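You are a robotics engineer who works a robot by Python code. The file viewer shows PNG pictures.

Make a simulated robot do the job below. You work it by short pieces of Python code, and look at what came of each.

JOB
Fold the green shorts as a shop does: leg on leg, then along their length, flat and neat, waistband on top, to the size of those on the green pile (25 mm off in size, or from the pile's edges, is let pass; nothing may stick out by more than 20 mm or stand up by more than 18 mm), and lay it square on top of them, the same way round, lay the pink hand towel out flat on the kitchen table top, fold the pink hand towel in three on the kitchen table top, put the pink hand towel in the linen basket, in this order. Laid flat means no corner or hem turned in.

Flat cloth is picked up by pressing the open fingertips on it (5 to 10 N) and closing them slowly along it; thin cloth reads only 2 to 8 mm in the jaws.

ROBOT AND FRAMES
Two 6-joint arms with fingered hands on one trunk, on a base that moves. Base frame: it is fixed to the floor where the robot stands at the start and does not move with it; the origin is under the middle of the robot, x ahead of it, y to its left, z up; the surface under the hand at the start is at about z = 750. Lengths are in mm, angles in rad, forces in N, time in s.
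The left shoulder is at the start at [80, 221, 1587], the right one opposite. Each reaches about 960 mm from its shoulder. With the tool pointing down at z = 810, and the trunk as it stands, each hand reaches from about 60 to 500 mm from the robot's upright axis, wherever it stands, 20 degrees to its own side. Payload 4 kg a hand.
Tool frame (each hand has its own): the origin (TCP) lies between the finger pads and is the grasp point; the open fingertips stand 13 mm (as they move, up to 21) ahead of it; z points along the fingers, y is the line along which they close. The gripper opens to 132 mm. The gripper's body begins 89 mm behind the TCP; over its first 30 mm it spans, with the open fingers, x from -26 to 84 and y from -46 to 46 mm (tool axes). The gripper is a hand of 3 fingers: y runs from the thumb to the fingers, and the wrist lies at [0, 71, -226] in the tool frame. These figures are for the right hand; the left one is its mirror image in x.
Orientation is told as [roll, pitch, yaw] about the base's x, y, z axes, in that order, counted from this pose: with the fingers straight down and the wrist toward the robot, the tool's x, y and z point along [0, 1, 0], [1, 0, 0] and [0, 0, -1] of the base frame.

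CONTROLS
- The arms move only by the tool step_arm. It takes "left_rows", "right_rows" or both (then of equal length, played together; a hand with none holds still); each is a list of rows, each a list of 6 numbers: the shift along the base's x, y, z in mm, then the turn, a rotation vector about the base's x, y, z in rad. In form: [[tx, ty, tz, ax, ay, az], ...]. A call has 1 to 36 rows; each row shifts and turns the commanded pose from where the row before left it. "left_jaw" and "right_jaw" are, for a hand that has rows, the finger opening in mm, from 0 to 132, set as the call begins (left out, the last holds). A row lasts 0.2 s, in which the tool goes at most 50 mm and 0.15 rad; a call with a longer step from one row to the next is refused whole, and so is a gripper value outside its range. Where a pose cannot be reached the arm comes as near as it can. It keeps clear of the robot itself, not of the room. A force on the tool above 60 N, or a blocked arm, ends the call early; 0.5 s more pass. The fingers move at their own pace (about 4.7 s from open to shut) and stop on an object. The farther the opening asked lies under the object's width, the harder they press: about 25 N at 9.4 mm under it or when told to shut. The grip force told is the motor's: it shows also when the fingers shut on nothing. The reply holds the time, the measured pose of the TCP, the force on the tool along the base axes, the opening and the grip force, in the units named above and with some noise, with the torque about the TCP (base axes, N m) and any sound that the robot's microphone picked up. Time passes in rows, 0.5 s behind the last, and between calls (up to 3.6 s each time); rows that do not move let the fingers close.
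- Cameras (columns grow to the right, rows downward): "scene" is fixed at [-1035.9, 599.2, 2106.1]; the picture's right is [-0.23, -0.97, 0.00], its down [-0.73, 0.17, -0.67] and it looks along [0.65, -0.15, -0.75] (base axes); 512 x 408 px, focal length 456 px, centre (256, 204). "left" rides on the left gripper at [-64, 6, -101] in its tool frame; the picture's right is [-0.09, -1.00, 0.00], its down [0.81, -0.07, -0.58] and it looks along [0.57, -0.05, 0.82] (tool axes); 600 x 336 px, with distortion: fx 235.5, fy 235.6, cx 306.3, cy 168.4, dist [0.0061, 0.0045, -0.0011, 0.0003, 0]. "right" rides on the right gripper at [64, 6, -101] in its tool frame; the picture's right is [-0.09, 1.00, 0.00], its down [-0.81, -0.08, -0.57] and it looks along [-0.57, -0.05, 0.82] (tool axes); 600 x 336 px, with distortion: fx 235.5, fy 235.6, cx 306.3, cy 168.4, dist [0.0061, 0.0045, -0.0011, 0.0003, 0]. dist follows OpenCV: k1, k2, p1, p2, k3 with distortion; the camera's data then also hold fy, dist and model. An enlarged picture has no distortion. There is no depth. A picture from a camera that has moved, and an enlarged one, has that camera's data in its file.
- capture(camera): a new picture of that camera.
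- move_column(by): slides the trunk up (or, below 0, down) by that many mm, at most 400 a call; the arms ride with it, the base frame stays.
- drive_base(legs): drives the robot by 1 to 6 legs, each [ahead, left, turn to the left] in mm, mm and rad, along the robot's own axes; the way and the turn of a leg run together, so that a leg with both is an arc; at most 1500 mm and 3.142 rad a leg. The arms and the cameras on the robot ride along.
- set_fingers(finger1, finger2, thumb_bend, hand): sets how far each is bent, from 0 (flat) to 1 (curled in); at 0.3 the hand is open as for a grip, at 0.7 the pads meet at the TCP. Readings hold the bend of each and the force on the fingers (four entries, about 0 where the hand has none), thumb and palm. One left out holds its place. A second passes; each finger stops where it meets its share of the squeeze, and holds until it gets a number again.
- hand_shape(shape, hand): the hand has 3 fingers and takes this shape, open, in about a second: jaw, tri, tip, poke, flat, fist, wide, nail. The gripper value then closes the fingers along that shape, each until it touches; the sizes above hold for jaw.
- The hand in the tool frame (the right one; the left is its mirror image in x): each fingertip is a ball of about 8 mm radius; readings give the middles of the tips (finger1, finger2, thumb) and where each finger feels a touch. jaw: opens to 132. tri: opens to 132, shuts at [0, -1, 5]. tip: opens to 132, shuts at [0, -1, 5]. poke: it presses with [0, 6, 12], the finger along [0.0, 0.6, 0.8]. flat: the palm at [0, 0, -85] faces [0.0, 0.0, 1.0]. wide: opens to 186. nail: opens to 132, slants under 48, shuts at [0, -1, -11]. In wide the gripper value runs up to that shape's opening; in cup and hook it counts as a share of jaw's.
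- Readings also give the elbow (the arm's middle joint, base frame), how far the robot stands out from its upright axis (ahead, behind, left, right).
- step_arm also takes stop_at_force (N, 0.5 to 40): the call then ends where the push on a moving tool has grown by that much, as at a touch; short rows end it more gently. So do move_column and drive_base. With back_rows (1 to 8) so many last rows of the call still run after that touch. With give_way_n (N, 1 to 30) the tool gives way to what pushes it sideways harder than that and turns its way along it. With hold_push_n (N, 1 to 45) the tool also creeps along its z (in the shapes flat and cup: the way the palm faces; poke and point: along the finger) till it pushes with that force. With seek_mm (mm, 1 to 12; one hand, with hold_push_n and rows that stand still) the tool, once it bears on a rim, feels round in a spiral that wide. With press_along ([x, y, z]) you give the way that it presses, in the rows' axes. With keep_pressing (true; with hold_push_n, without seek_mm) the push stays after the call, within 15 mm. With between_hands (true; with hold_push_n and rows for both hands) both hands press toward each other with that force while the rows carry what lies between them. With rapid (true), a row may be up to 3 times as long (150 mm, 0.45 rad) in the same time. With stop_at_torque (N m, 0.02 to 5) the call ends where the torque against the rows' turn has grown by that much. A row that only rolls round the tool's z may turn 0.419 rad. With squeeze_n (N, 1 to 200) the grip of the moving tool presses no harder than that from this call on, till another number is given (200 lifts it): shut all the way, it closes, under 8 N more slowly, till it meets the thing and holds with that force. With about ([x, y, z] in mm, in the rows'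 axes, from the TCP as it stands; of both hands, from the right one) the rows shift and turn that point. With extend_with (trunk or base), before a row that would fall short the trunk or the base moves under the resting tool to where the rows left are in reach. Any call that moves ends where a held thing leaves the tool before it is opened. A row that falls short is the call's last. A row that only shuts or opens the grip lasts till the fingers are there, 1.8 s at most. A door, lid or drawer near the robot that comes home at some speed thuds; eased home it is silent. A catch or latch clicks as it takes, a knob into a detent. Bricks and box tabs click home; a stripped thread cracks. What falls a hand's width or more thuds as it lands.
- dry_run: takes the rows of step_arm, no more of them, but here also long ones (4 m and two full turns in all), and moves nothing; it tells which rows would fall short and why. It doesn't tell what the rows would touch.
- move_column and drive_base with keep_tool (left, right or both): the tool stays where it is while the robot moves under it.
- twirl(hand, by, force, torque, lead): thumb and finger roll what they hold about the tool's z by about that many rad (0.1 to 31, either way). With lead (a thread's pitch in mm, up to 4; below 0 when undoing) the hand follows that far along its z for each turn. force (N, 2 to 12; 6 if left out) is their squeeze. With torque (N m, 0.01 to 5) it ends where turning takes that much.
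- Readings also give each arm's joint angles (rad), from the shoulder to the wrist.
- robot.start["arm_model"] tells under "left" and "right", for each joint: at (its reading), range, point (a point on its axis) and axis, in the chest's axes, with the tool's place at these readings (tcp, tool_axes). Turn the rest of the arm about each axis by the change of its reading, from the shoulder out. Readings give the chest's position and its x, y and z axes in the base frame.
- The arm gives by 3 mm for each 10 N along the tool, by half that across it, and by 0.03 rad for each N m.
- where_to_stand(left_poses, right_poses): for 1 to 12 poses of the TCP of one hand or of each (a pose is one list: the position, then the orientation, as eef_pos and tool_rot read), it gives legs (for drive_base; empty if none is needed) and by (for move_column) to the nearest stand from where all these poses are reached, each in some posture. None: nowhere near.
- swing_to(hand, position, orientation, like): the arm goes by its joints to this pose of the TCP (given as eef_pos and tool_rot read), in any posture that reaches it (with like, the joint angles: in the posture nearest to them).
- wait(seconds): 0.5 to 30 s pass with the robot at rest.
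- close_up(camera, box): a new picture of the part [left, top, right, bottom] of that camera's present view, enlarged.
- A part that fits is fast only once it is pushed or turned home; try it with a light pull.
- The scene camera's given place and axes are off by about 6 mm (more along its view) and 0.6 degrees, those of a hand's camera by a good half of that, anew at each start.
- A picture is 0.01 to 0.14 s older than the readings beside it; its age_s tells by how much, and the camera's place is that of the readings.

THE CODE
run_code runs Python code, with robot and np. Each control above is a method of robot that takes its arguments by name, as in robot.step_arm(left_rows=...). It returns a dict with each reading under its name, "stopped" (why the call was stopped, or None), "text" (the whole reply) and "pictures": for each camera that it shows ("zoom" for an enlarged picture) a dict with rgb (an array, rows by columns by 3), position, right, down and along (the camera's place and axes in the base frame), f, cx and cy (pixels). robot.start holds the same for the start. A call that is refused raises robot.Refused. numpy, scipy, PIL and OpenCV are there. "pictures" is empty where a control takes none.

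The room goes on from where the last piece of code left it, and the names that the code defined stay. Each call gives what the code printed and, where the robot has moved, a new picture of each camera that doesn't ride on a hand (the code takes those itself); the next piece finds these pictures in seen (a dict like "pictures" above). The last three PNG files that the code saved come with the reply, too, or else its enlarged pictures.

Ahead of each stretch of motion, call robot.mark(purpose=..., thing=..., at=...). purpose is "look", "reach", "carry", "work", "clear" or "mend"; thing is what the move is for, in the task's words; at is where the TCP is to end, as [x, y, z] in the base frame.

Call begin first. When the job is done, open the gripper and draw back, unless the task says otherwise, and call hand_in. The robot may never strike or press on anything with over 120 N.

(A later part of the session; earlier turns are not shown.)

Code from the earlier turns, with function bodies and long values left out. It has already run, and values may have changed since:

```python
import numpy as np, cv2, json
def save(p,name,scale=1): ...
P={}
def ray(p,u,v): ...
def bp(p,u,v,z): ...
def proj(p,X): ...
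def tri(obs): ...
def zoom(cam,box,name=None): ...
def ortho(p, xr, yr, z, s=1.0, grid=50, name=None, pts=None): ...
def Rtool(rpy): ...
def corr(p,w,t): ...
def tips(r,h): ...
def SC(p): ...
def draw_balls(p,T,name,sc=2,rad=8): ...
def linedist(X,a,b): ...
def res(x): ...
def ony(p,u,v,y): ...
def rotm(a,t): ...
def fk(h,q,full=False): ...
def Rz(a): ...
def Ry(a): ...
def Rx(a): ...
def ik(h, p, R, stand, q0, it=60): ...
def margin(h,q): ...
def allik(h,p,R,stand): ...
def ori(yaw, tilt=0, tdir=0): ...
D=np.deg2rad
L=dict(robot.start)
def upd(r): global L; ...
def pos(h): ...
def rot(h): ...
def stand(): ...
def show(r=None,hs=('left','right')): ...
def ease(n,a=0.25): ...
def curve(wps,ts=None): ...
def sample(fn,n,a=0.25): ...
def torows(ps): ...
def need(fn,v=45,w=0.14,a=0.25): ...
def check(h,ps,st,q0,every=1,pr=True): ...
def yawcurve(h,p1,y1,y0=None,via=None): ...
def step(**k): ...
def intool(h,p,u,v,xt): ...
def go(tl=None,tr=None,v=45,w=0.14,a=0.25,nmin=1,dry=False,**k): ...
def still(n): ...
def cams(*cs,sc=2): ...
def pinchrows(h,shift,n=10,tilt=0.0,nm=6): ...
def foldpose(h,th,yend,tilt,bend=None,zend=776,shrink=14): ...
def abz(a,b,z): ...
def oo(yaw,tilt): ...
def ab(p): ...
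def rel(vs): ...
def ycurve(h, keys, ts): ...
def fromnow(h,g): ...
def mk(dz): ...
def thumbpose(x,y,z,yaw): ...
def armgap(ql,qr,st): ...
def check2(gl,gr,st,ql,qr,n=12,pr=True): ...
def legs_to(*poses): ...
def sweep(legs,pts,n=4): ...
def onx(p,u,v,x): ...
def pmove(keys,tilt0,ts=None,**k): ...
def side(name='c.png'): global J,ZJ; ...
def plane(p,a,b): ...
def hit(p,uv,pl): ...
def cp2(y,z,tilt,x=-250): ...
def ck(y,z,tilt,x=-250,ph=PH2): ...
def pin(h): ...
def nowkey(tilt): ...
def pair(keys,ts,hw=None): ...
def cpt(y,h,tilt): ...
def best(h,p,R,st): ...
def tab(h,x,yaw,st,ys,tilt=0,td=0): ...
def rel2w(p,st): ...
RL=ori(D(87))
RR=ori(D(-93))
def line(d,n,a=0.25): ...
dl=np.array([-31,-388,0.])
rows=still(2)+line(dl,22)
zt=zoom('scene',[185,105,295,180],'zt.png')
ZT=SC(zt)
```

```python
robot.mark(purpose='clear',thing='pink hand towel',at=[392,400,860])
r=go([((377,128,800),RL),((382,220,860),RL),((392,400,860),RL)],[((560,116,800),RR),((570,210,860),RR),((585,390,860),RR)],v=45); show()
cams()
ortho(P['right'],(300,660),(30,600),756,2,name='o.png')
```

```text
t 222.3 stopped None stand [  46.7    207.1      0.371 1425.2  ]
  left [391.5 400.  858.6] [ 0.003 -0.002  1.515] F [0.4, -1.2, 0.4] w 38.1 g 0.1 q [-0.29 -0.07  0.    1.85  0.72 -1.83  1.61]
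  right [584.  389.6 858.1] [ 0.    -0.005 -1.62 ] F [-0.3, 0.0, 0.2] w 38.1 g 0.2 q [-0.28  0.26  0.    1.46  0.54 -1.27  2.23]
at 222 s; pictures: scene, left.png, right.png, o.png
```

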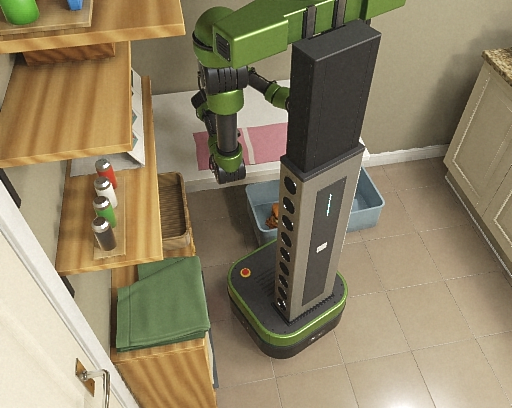

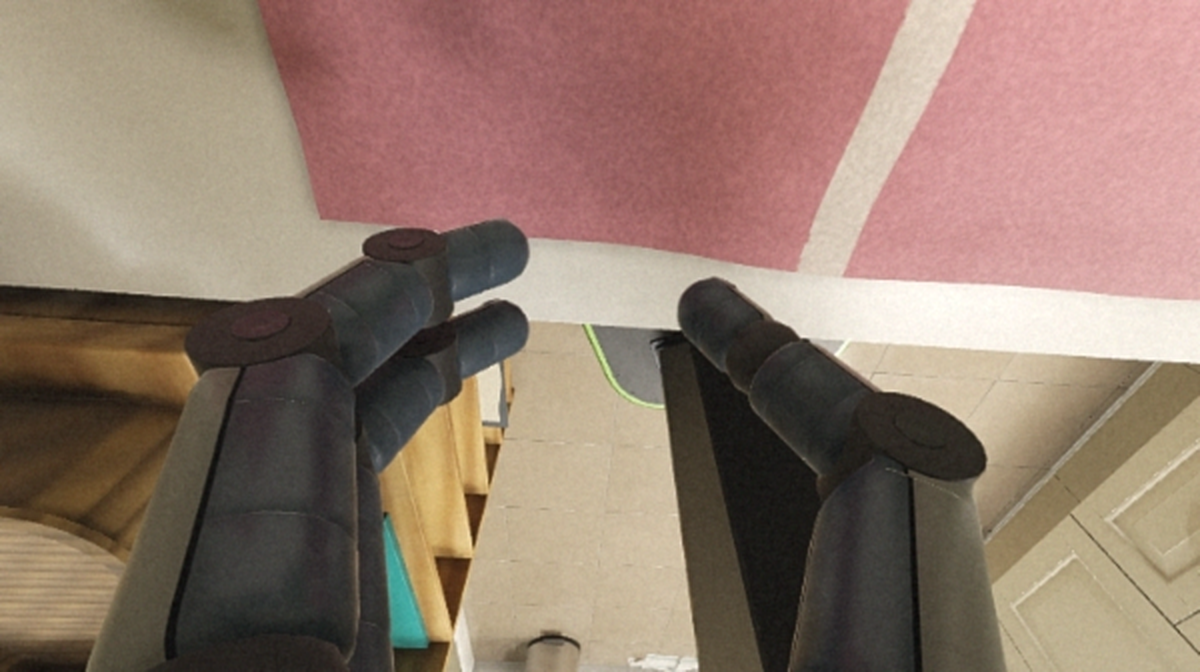

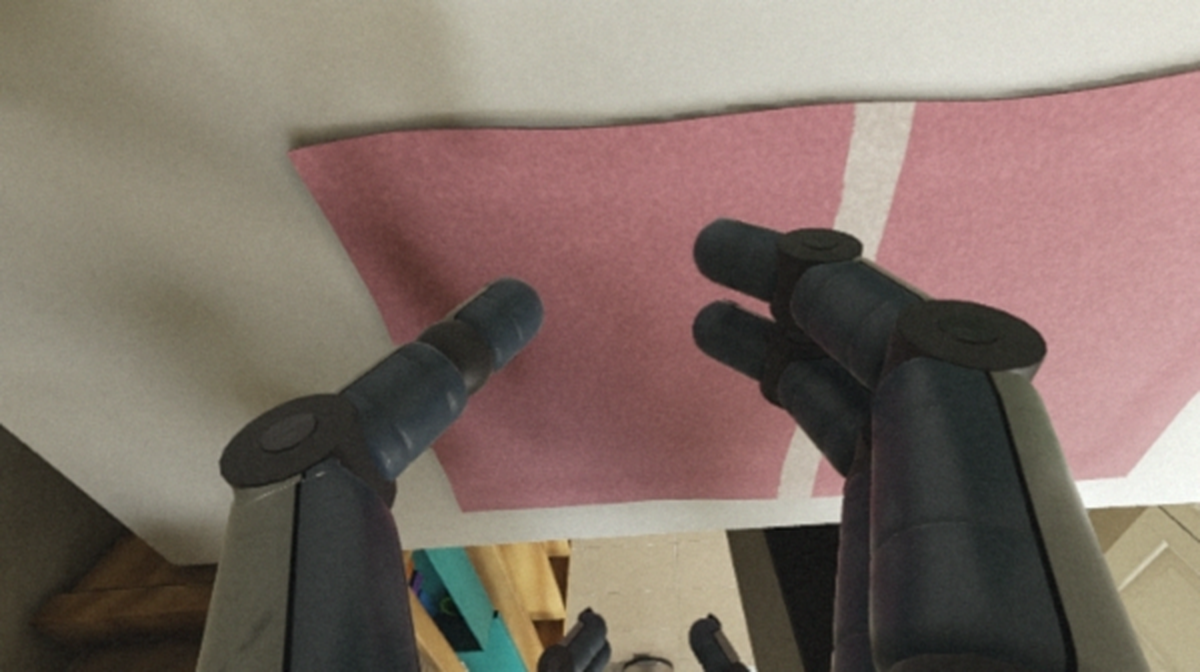

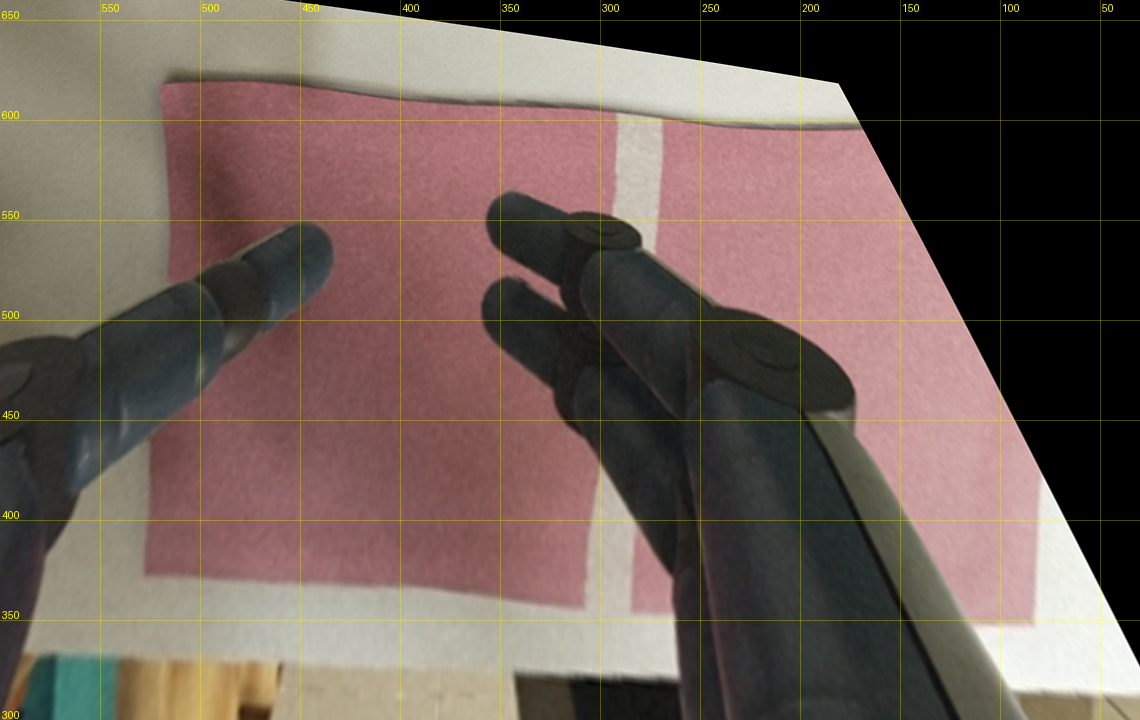

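```python
zt=zoom('scene',[185,105,295,180],'zt.png'); ZT=SC(zt)
ortho(ZT,(280,700),(30,600),756,2,name='o.png')
print('NL',bp(P['left'],320/2,218/2,756).round(),bp(P['right'],462/2,511/2,756).round(),tri([(P['left'],160,109),(P['right'],231,255.5)]))
print('FL',bp(P['right'],289/2,153/2,756).round(),'NR',bp(P['right'],1127/2,476/2,756).round())
print('stripe near',tri([(P['left'],798/2,271/2),(P['right'],777/2,498/2)]))
```

```text
NL [373. 530. 756.] [373. 528. 756.] (array([373.74615828, 528.28852546, 756.97181896]), [1.1, 1.1])
FL [617. 519. 756.] NR [347.  82. 756.]
stripe near (array([354.12496716, 307.78507749, 754.48501954]), [1.1, 1.1])
at 222 s; pictures: zt.png, o.png
```

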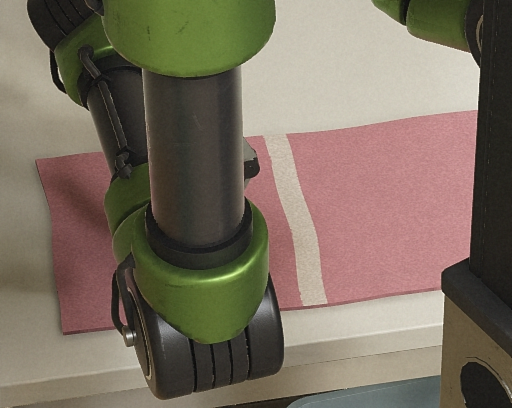

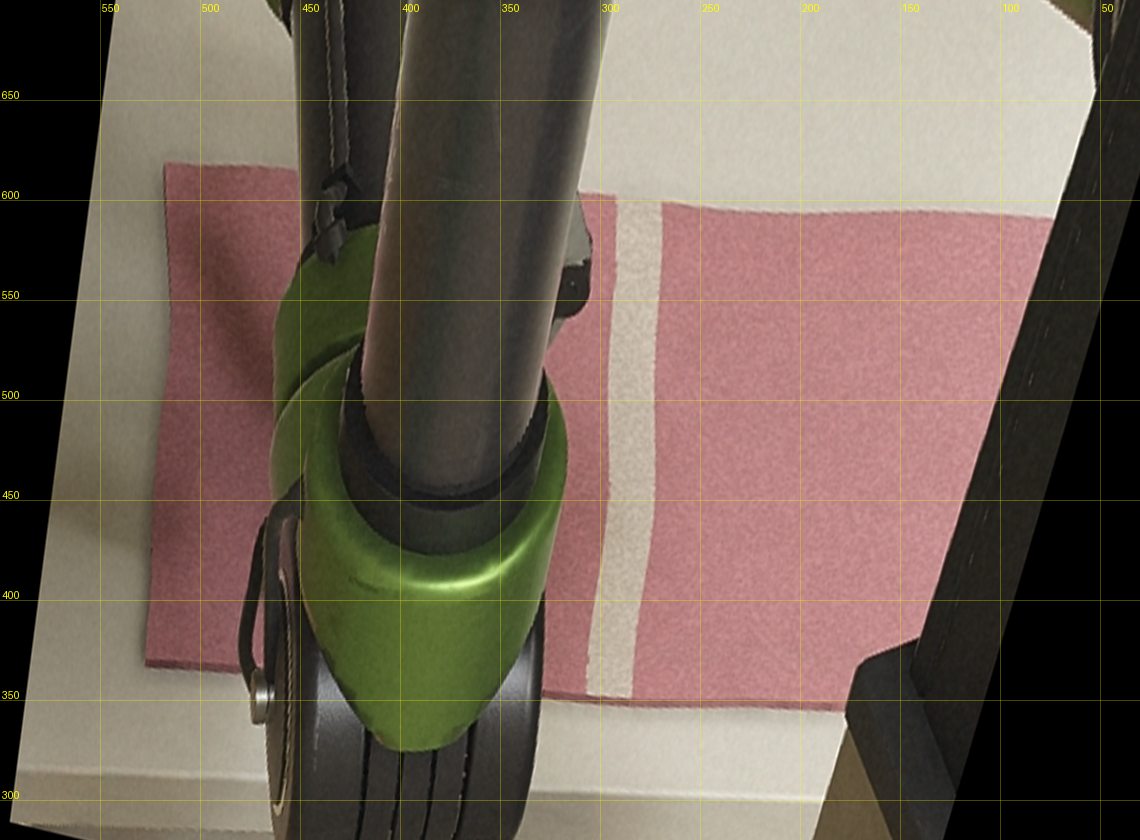

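```python
U=np.array([0.058,0.998,0]); U/=np.linalg.norm(U)
robot.mark(purpose='reach',thing='pink hand towel',at=[400,499,767])
r=go([((399,490,812),RL),((399.5,499,774),RL)],[((587,480,812),RR),((587,489.5,774),RR)],v=40,left_jaw=32,right_jaw=32); show()
r=step(left_rows=still(6),right_rows=still(6),hold_push_n=7); show()
print(tips(L,'left').round(),tips(L,'right').round())
cams()
```

```text
t 223.8 stopped None stand [  46.7    207.1      0.371 1425.2  ]
  left [399.  499.3 773.7] [0.003 0.    1.515] F [0.5, 0.3, -0.1] w 33.3 g 0.1 q [-0.03  0.01  0.    1.52  0.65 -1.79  1.24]
  right [586.7 489.9 773.4] [ 0.     0.    -1.618] F [-0.5, 0.4, 0.8] w 32.0 g 0.1 q [-0.42  0.52  0.    0.8   0.6  -0.86  2.12]
t 225.7 stopped None stand [  46.7    207.1      0.371 1425.3  ]
  left [399.2 499.3 766.8] [ 0.002 -0.002  1.515] F [-0.7, -0.7, 8.6] w 30.3 g 0.0 q [-0.03  0.02  0.    1.49  0.65 -1.77  1.23]
  right [587.  490.3 767.1] [ 0.     0.002 -1.62 ] F [-0.3, -0.6, 7.2] w 32.0 g 0.0 q [-0.42  0.55  0.    0.75  0.62 -0.83  2.09]
Traceback (most recent call last):
  File "code96", line 5, in <module>
    print(tips(L,'left').round(),tips(L,'right').round())
          ^^^^^^^^^^^^^^^^^^^^
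AttributeError: 'list' object has no attribute 'round'. Did you mean: 'count'?
at 226 s; pictures: scene
```

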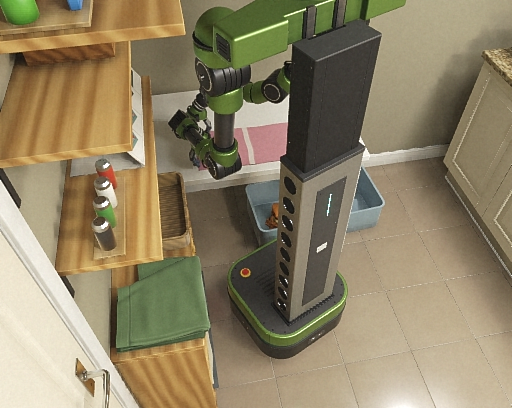

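```python
print(np.round(tips(L,'left')),np.round(tips(L,'right')),L['left_finger forces'],L['right_finger forces'])
cams()
```

```text
[[413. 521. 762.]
 [389. 524. 762.]
 [398. 474. 763.]] [[597. 466. 763.]
 [574. 467. 762.]
 [588. 515. 763.]] [0.0, 0.0, 0.1, 0.0, 0.0, 0.1] [0.0, 0.0, 0.0, 0.0, 0.0, 0.0]
at 226 s; pictures: left.png, right.png
```

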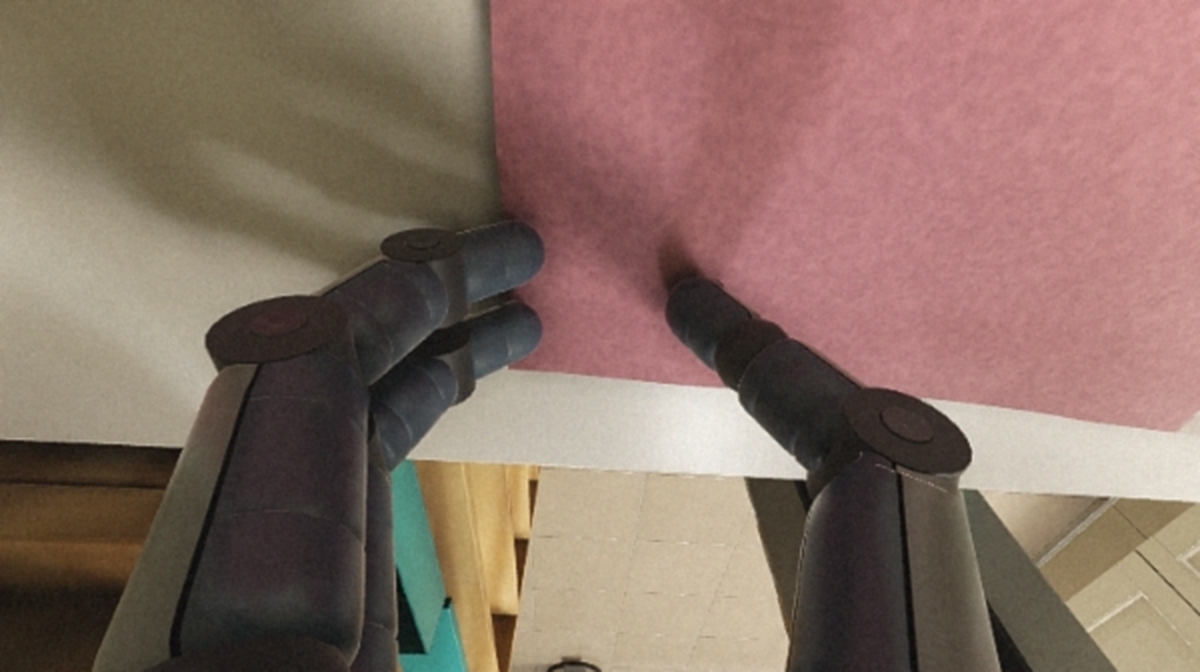

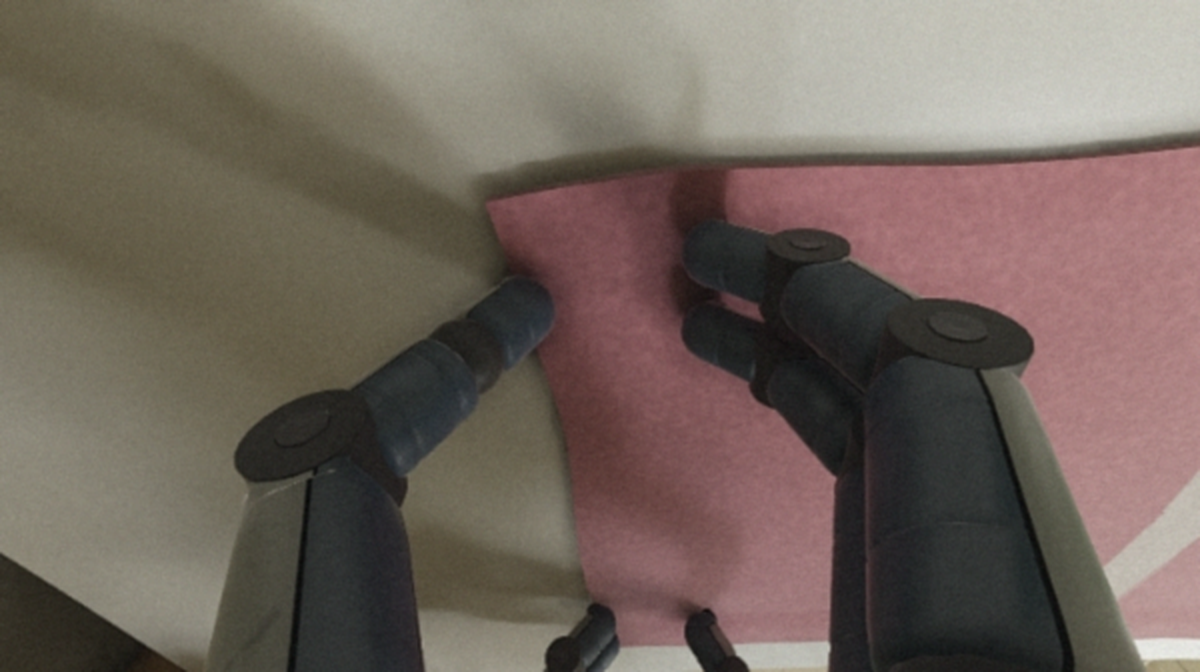

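```python
r=step(left_rows=pinchrows('left',-9,n=10,nm=5),right_rows=pinchrows('right',9,n=10,nm=5),left_jaw=0,right_jaw=0,hold_push_n=7,squeeze_n=14); show()
print(np.round(tips(L,'left')),np.round(tips(L,'right')))
cams()
```

```text
t 228.2 stopped None stand [  46.7    207.1      0.371 1425.2  ]
  left [399.4 490.5 766.7] [ 0.    -0.002  1.515] F [0.3, 0.4, 5.0] w 0.7 g 13.7 q [-0.05  0.01  0.    1.5   0.65 -1.76  1.24]
  right [586.7 481.3 768. ] [ 0.     0.004 -1.618] F [-1.0, -0.5, 6.2] w 0.0 g 13.6 q [-0.41  0.51  0.    0.8   0.61 -0.86  2.1 ]
[[412. 497. 762.]
 [388. 496. 761.]
 [399. 480. 763.]] [[599. 476. 763.]
 [574. 477. 763.]
 [587. 489. 764.]]
at 228 s; pictures: scene, left.png, right.png
```

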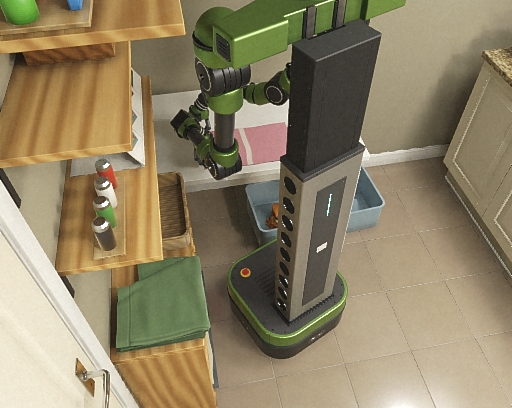

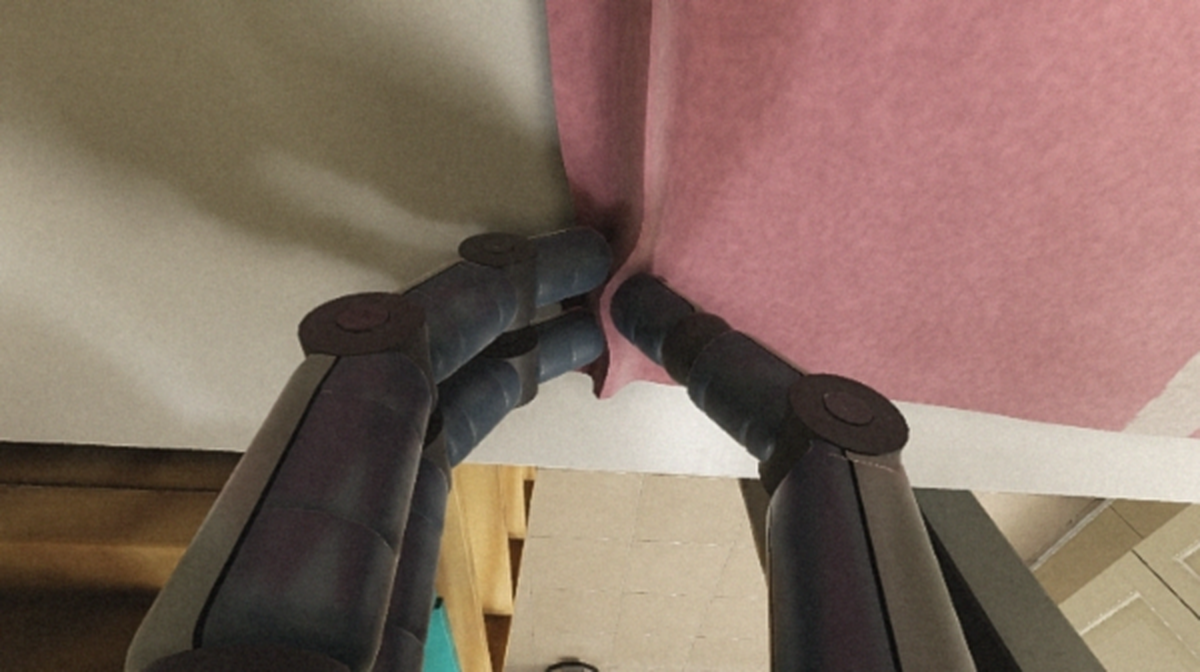

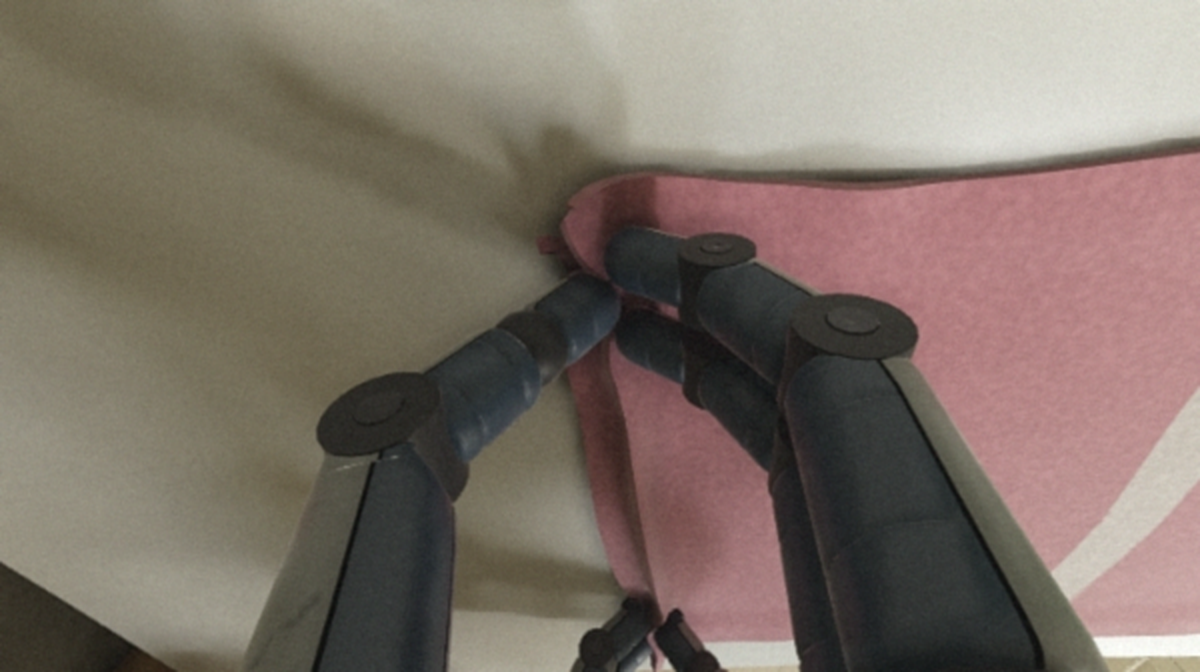

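```python
UF=np.array([-18,-198,0.])/198   # shift per mm of fold travel
p0l,p0r=pos('left').copy(),pos('right').copy()
def fw(p0,R,keys,UF): return [(np.r_[(p0+UF*d)[:2],z],R) for d,z in keys]
robot.mark(purpose='work',thing='pink hand towel',at=list(map(float,np.r_[(p0l+UF*200)[:2],779])))
keys=[(10,785),(50,826),(100,858)]
r=go(fw(p0l,RL,keys,UF),fw(p0r,RR,keys,UF),v=22); show()
cams(); zt=zoom('scene',[185,105,295,180],'zt.png')
```

```text
t 230.4 stopped None stand [  46.7    207.2      0.371 1425.2  ]
  left [390.1 390.1 855.1] [0.005 0.007 1.524] F [2.1, 0.1, -0.4] w 0.3 g 13.9 q [-0.31 -0.07  0.    1.85  0.72 -1.8   1.63]
  right [577.2 380.3 855.6] [-0.002  0.003 -1.627] F [-1.0, 0.7, 0.1] w 0.0 g 13.8 q [-0.27  0.22  0.    1.5   0.54 -1.27  2.23]
at 231 s; pictures: scene, left.png, right.png, zt.png
```

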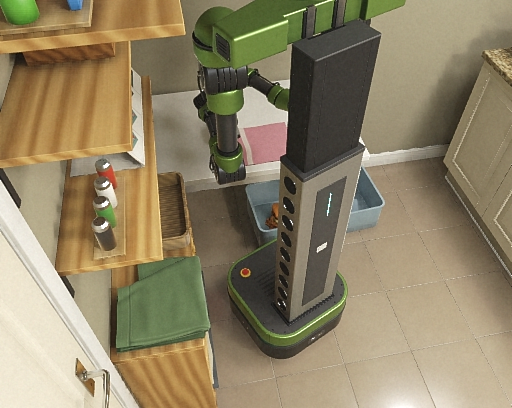

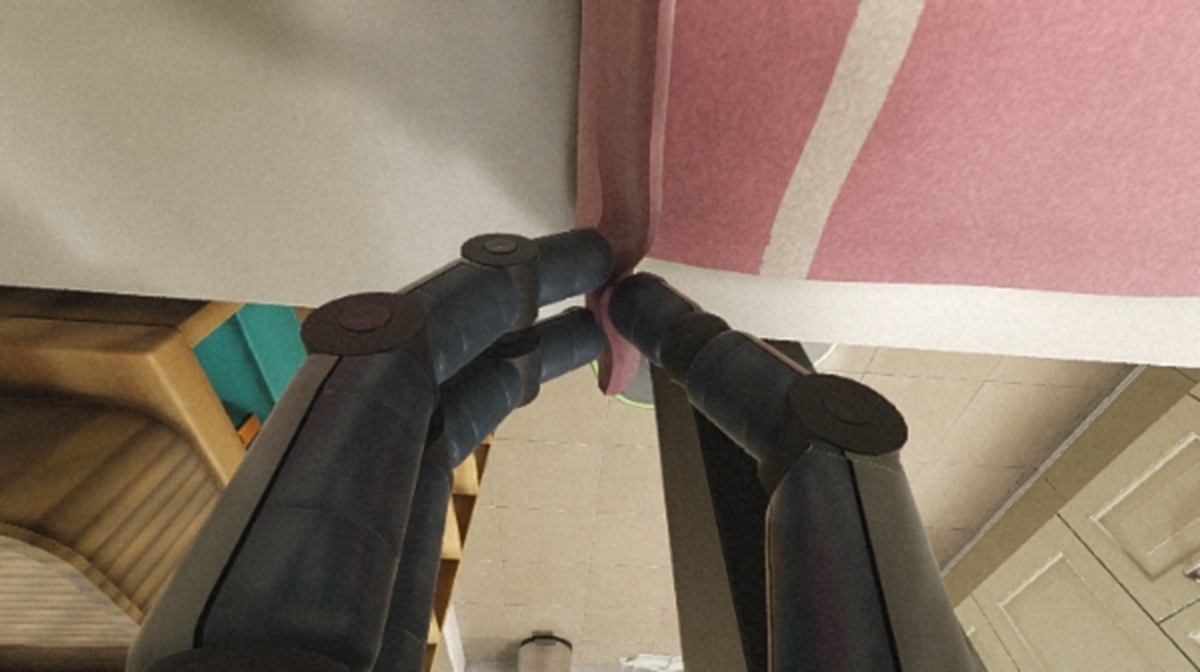

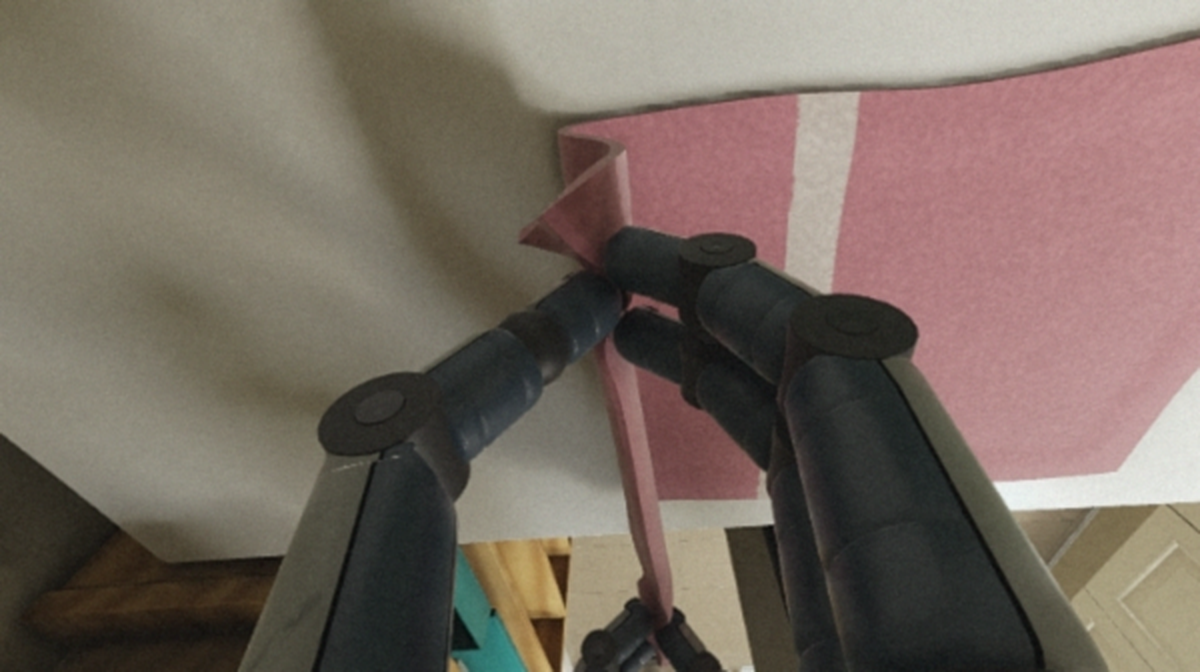

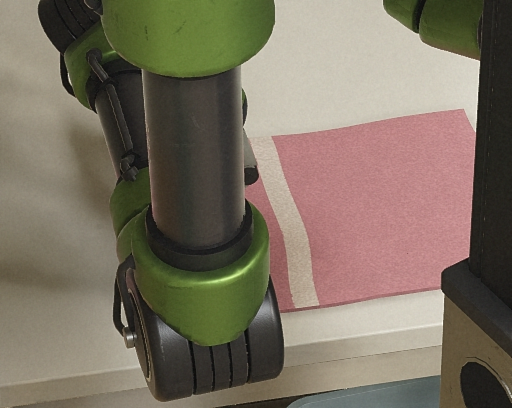

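```python
ZT=SC(zt)
ortho(ZT,(280,700),(30,600),756,2,name='o.png')
ortho(P['right'],(300,660),(30,600),756,2,name='o2.png')
print('FR',bp(ZT,462,110,756).round(),'NR',bp(P['right'],1117/2,470/2,756).round())
print('stripe far',bp(P['right'],797/2,96/2,756).round(),bp(P['right'],860/2,92/2,756).round(),'near',bp(P['left'],760/2,274/2,756).round(),bp(P['left'],807/2,279/2,756).round())
print('fold far',bp(P['right'],560/2,130/2,760).round())
```

```text
FR [594.  88. 756.] NR [352.  90. 756.]
stripe far [602. 307. 756.] [600. 283. 756.] near [354. 317. 756.] [352. 294. 756.]
fold far [605. 398. 760.]
at 231 s; pictures: o.png, o2.png
```

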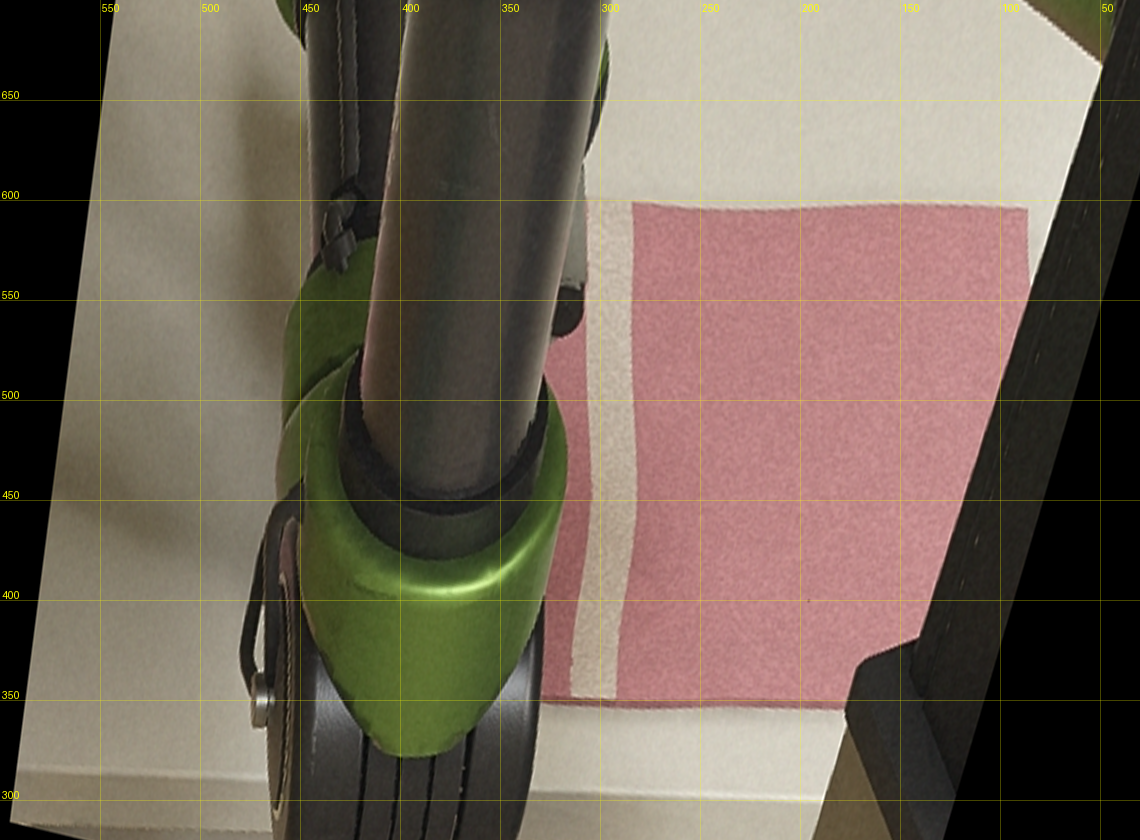

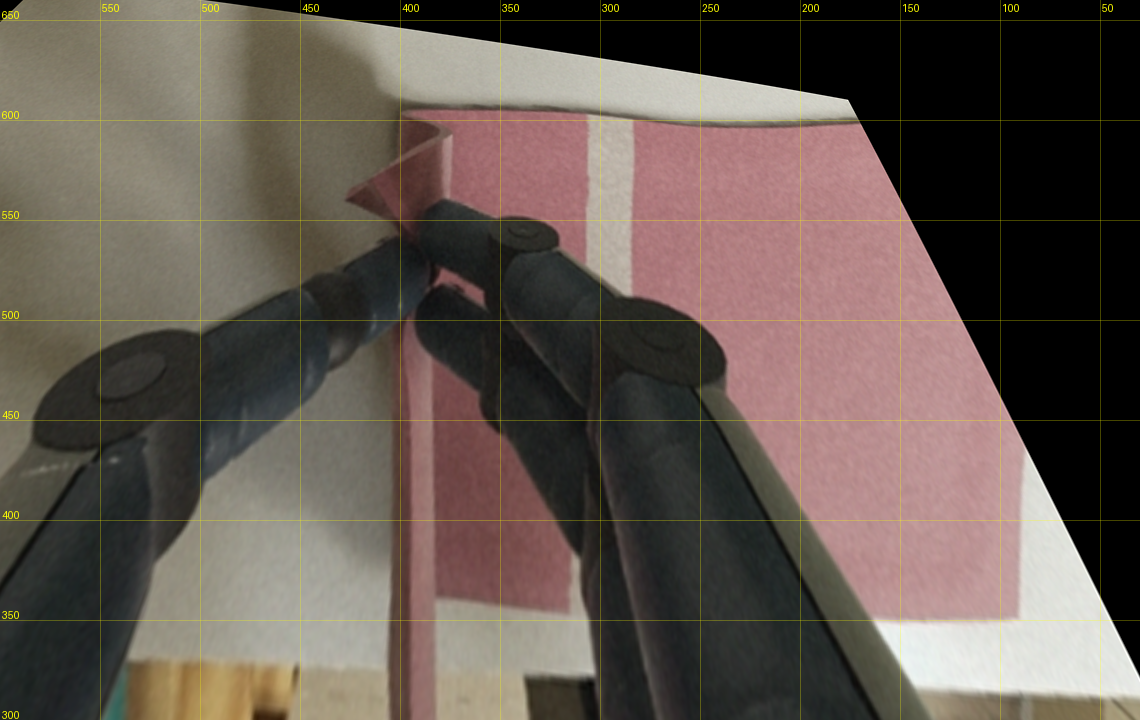

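```python
robot.mark(purpose='work',thing='pink hand towel',at=[379,297,779])
r=go([((384,340,818),RL),((379,297,779),RL)],[((572.5,330,818),RR),((568,287,779),RR)],v=20); show()
cams(); zt=zoom('scene',[185,105,295,180],'zt.png')
```

```text
t 232.6 stopped None stand [  46.7    207.2      0.371 1425.2  ]
  left [379.5 296.8 779.9] [-0.004 -0.003  1.515] F [2.5, 0.9, 0.5] w 0.3 g 13.6 q [-0.59 -0.08  0.    1.64  0.69 -1.45  1.68]
  right [568.  287.3 779.2] [ 0.    -0.005 -1.625] F [-2.0, 1.1, 0.6] w 0.0 g 14.1 q [-0.11  0.08  0.    1.46  0.63 -1.21  1.98]
at 233 s; pictures: scene, left.png, right.png, zt.png
```

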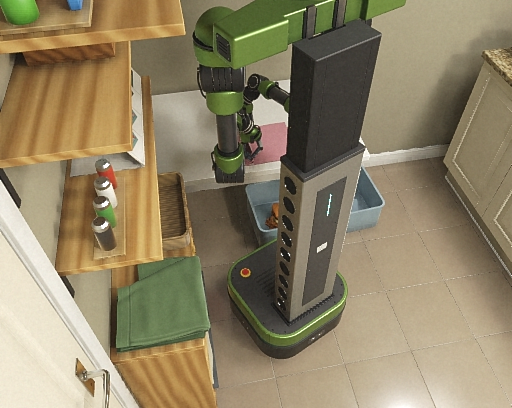

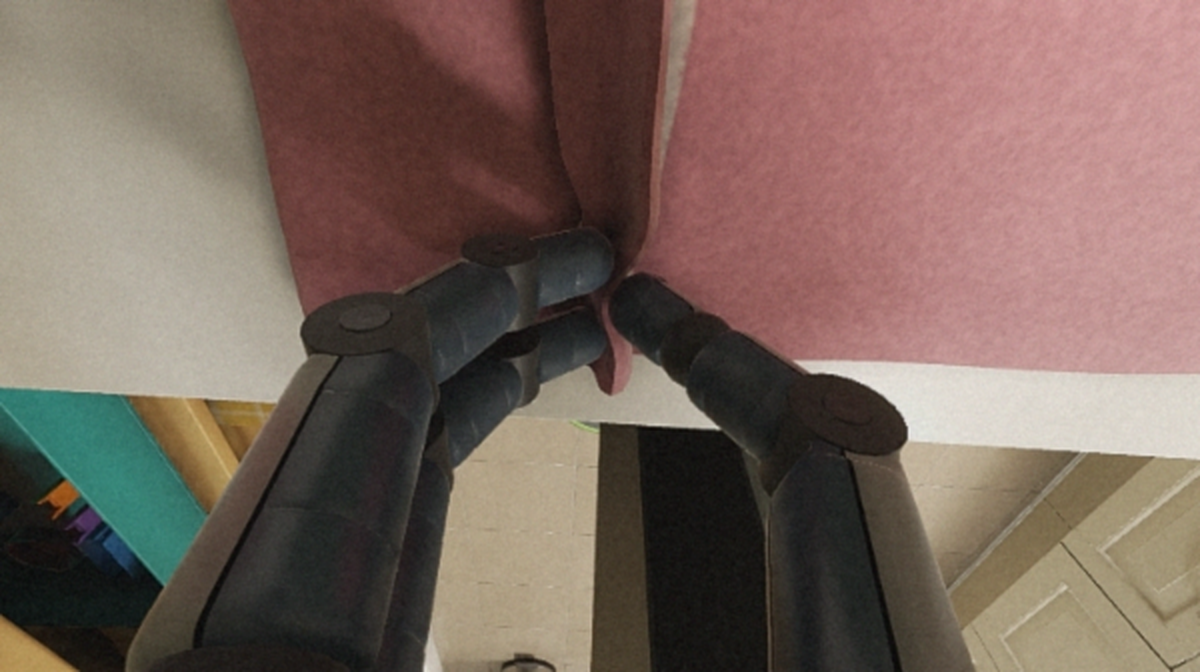

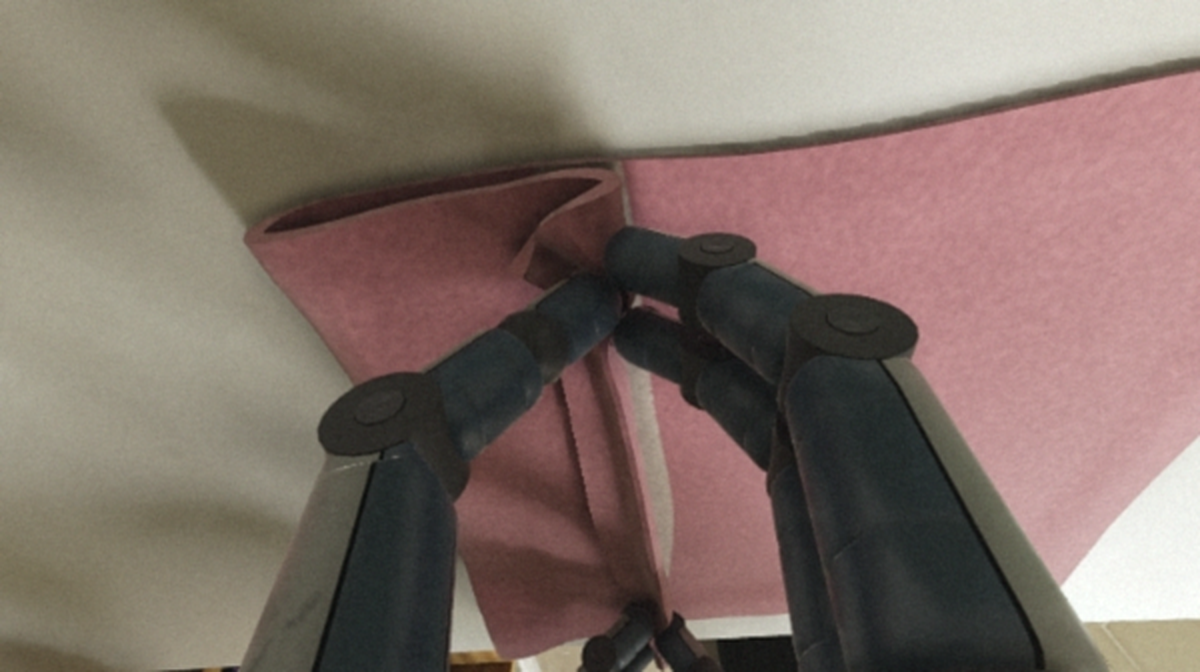

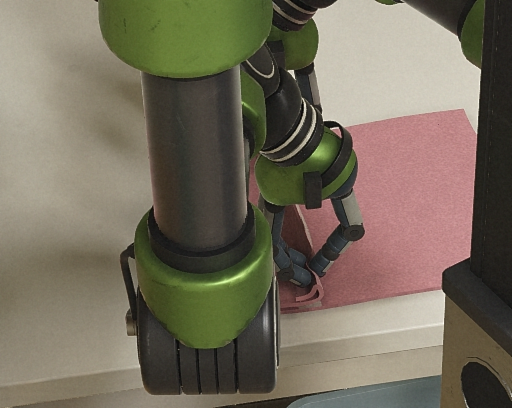

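```python
print('fold far',bp(P['right'],245/2,238/2,763).round(),'near',bp(P['left'],300/2,300/2,763).round(),bp(P['right'],498/2,658/2,763).round())
robot.mark(purpose='clear',thing='pink hand towel',at=[379,297,779])
r=step(left_rows=still(7),right_rows=still(7),left_jaw=56,right_jaw=56); show()
cams(); zt=zoom('scene',[225,125,275,175],'zt.png')
```

```text
fold far [596. 381. 763.] near [371. 387. 763.] [336. 389. 763.]
t 234.9 stopped None stand [  46.7    207.2      0.371 1425.2  ]
  left [379.1 296.8 779.7] [-0.004 -0.002  1.515] F [0.7, 0.8, -0.2] w 55.4 g 0.1 q [-0.59 -0.08  0.    1.64  0.69 -1.46  1.68]
  right [568.4 287.2 779.2] [ 0.002 -0.005 -1.625] F [0.1, 0.8, -0.5] w 55.1 g 0.0 q [-0.11  0.08  0.    1.46  0.63 -1.21  1.98]
at 235 s; pictures: scene, left.png, right.png, zt.png
```

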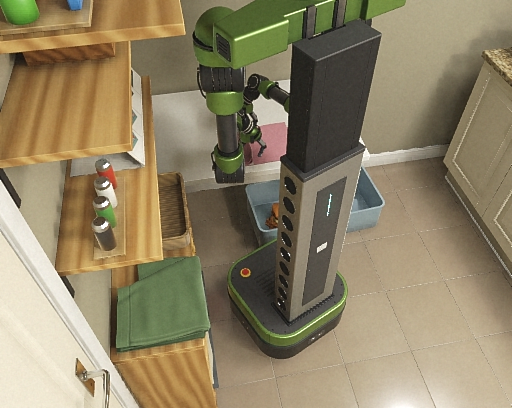

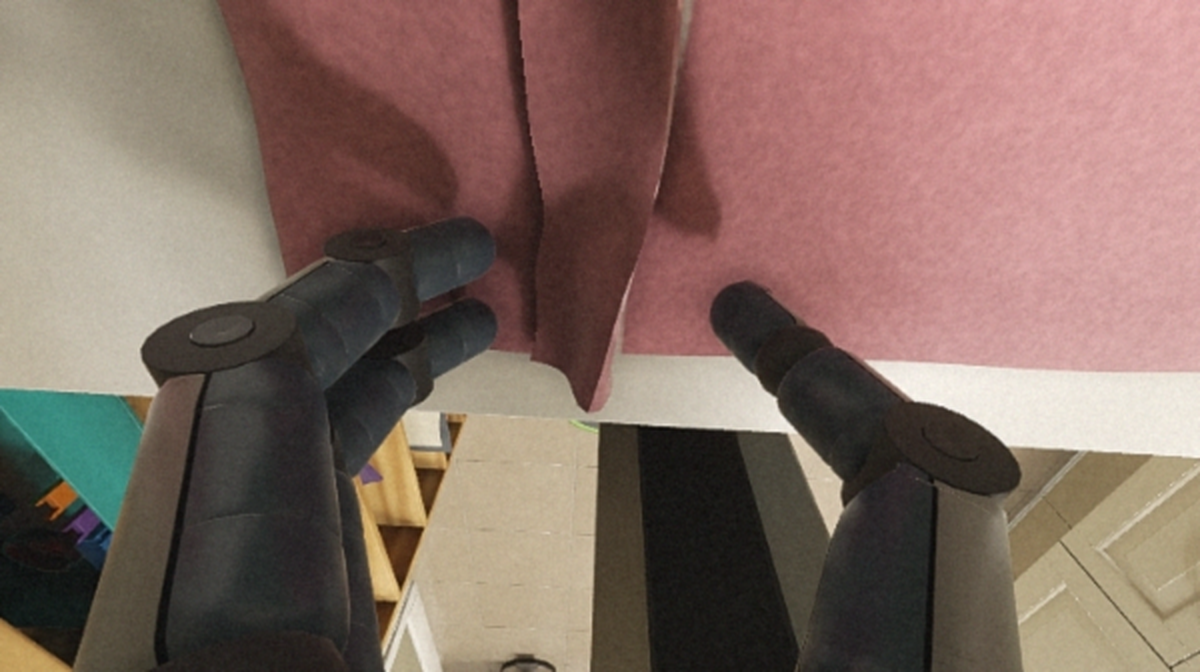

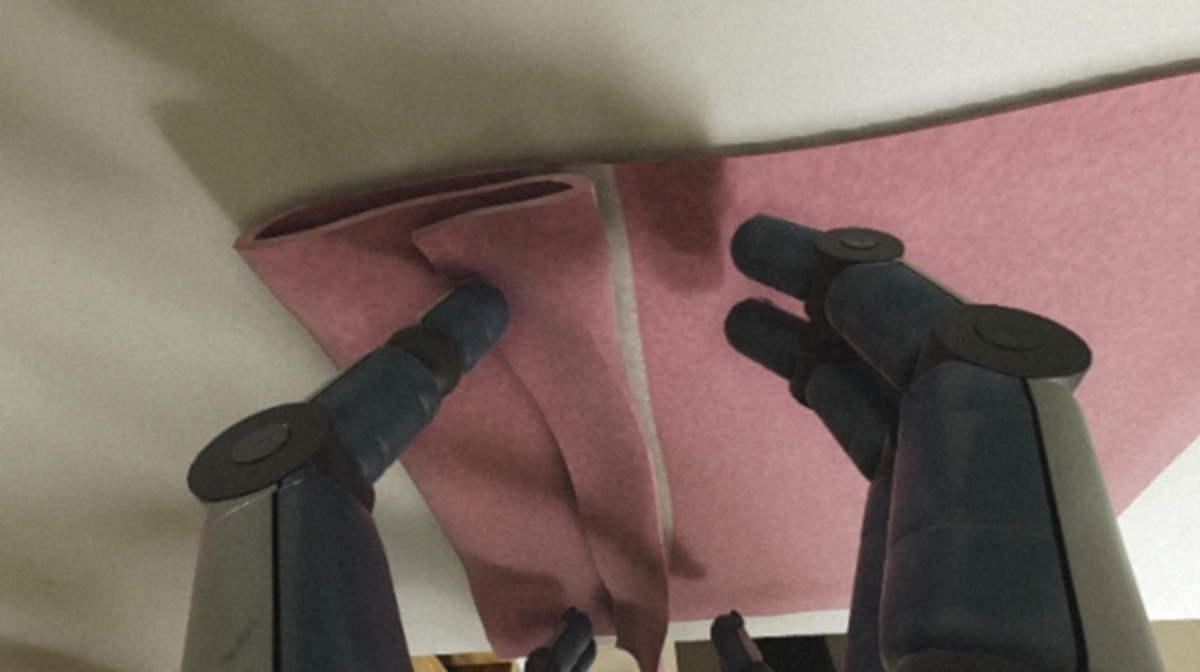

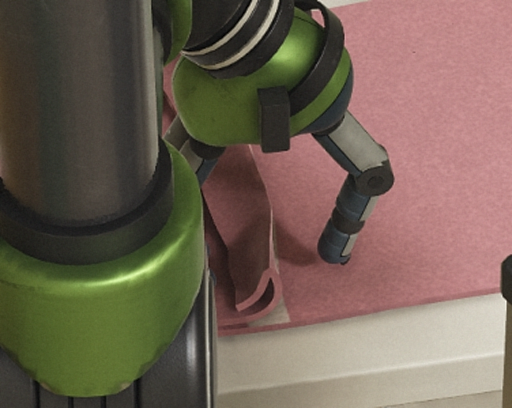

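```python
print([bp(P['right'],u/2,v/2,767).round() for u,v in((412,236),(440,270),(500,355),(560,450))],[bp(P['left'],u/2,v/2,764).round() for u,v in((532,360),(540,200),(520,10))])
robot.mark(purpose='work',thing='pink hand towel',at=[376,205,776])
r=go([((379,300,776),RL)],[((568,302,780),RR),((568,304,776),RR)],v=15,nmin=3)
r=go([((377,205,775.5),RL)],[((566,205,775.5),RR)],v=14); show()
cams(); zt=zoom('scene',[215,115,295,180],'zt.png')
```

```text
[array([592., 336., 767.]), array([582., 332., 767.]), array([552., 324., 767.]), array([509., 315., 767.])] [array([353., 321., 764.]), array([404., 316., 764.]), array([443., 318., 764.])]
t 238.6 stopped None stand [  46.7    207.2      0.371 1425.2  ]
  left [376.6 205.3 775.9] [ 0.002 -0.002  1.522] F [0.7, 0.9, 0.0] w 55.8 g 0.0 q [-0.83 -0.    0.    1.55  0.66 -1.29  1.87]
  right [566.  205.3 775.2] [-0.002  0.    -1.618] F [0.1, 0.4, 0.0] w 55.1 g 0.2 q [ 0.09 -0.01  0.    1.55  0.68 -1.34  1.81]
at 239 s; pictures: scene, left.png, right.png, zt.png
```

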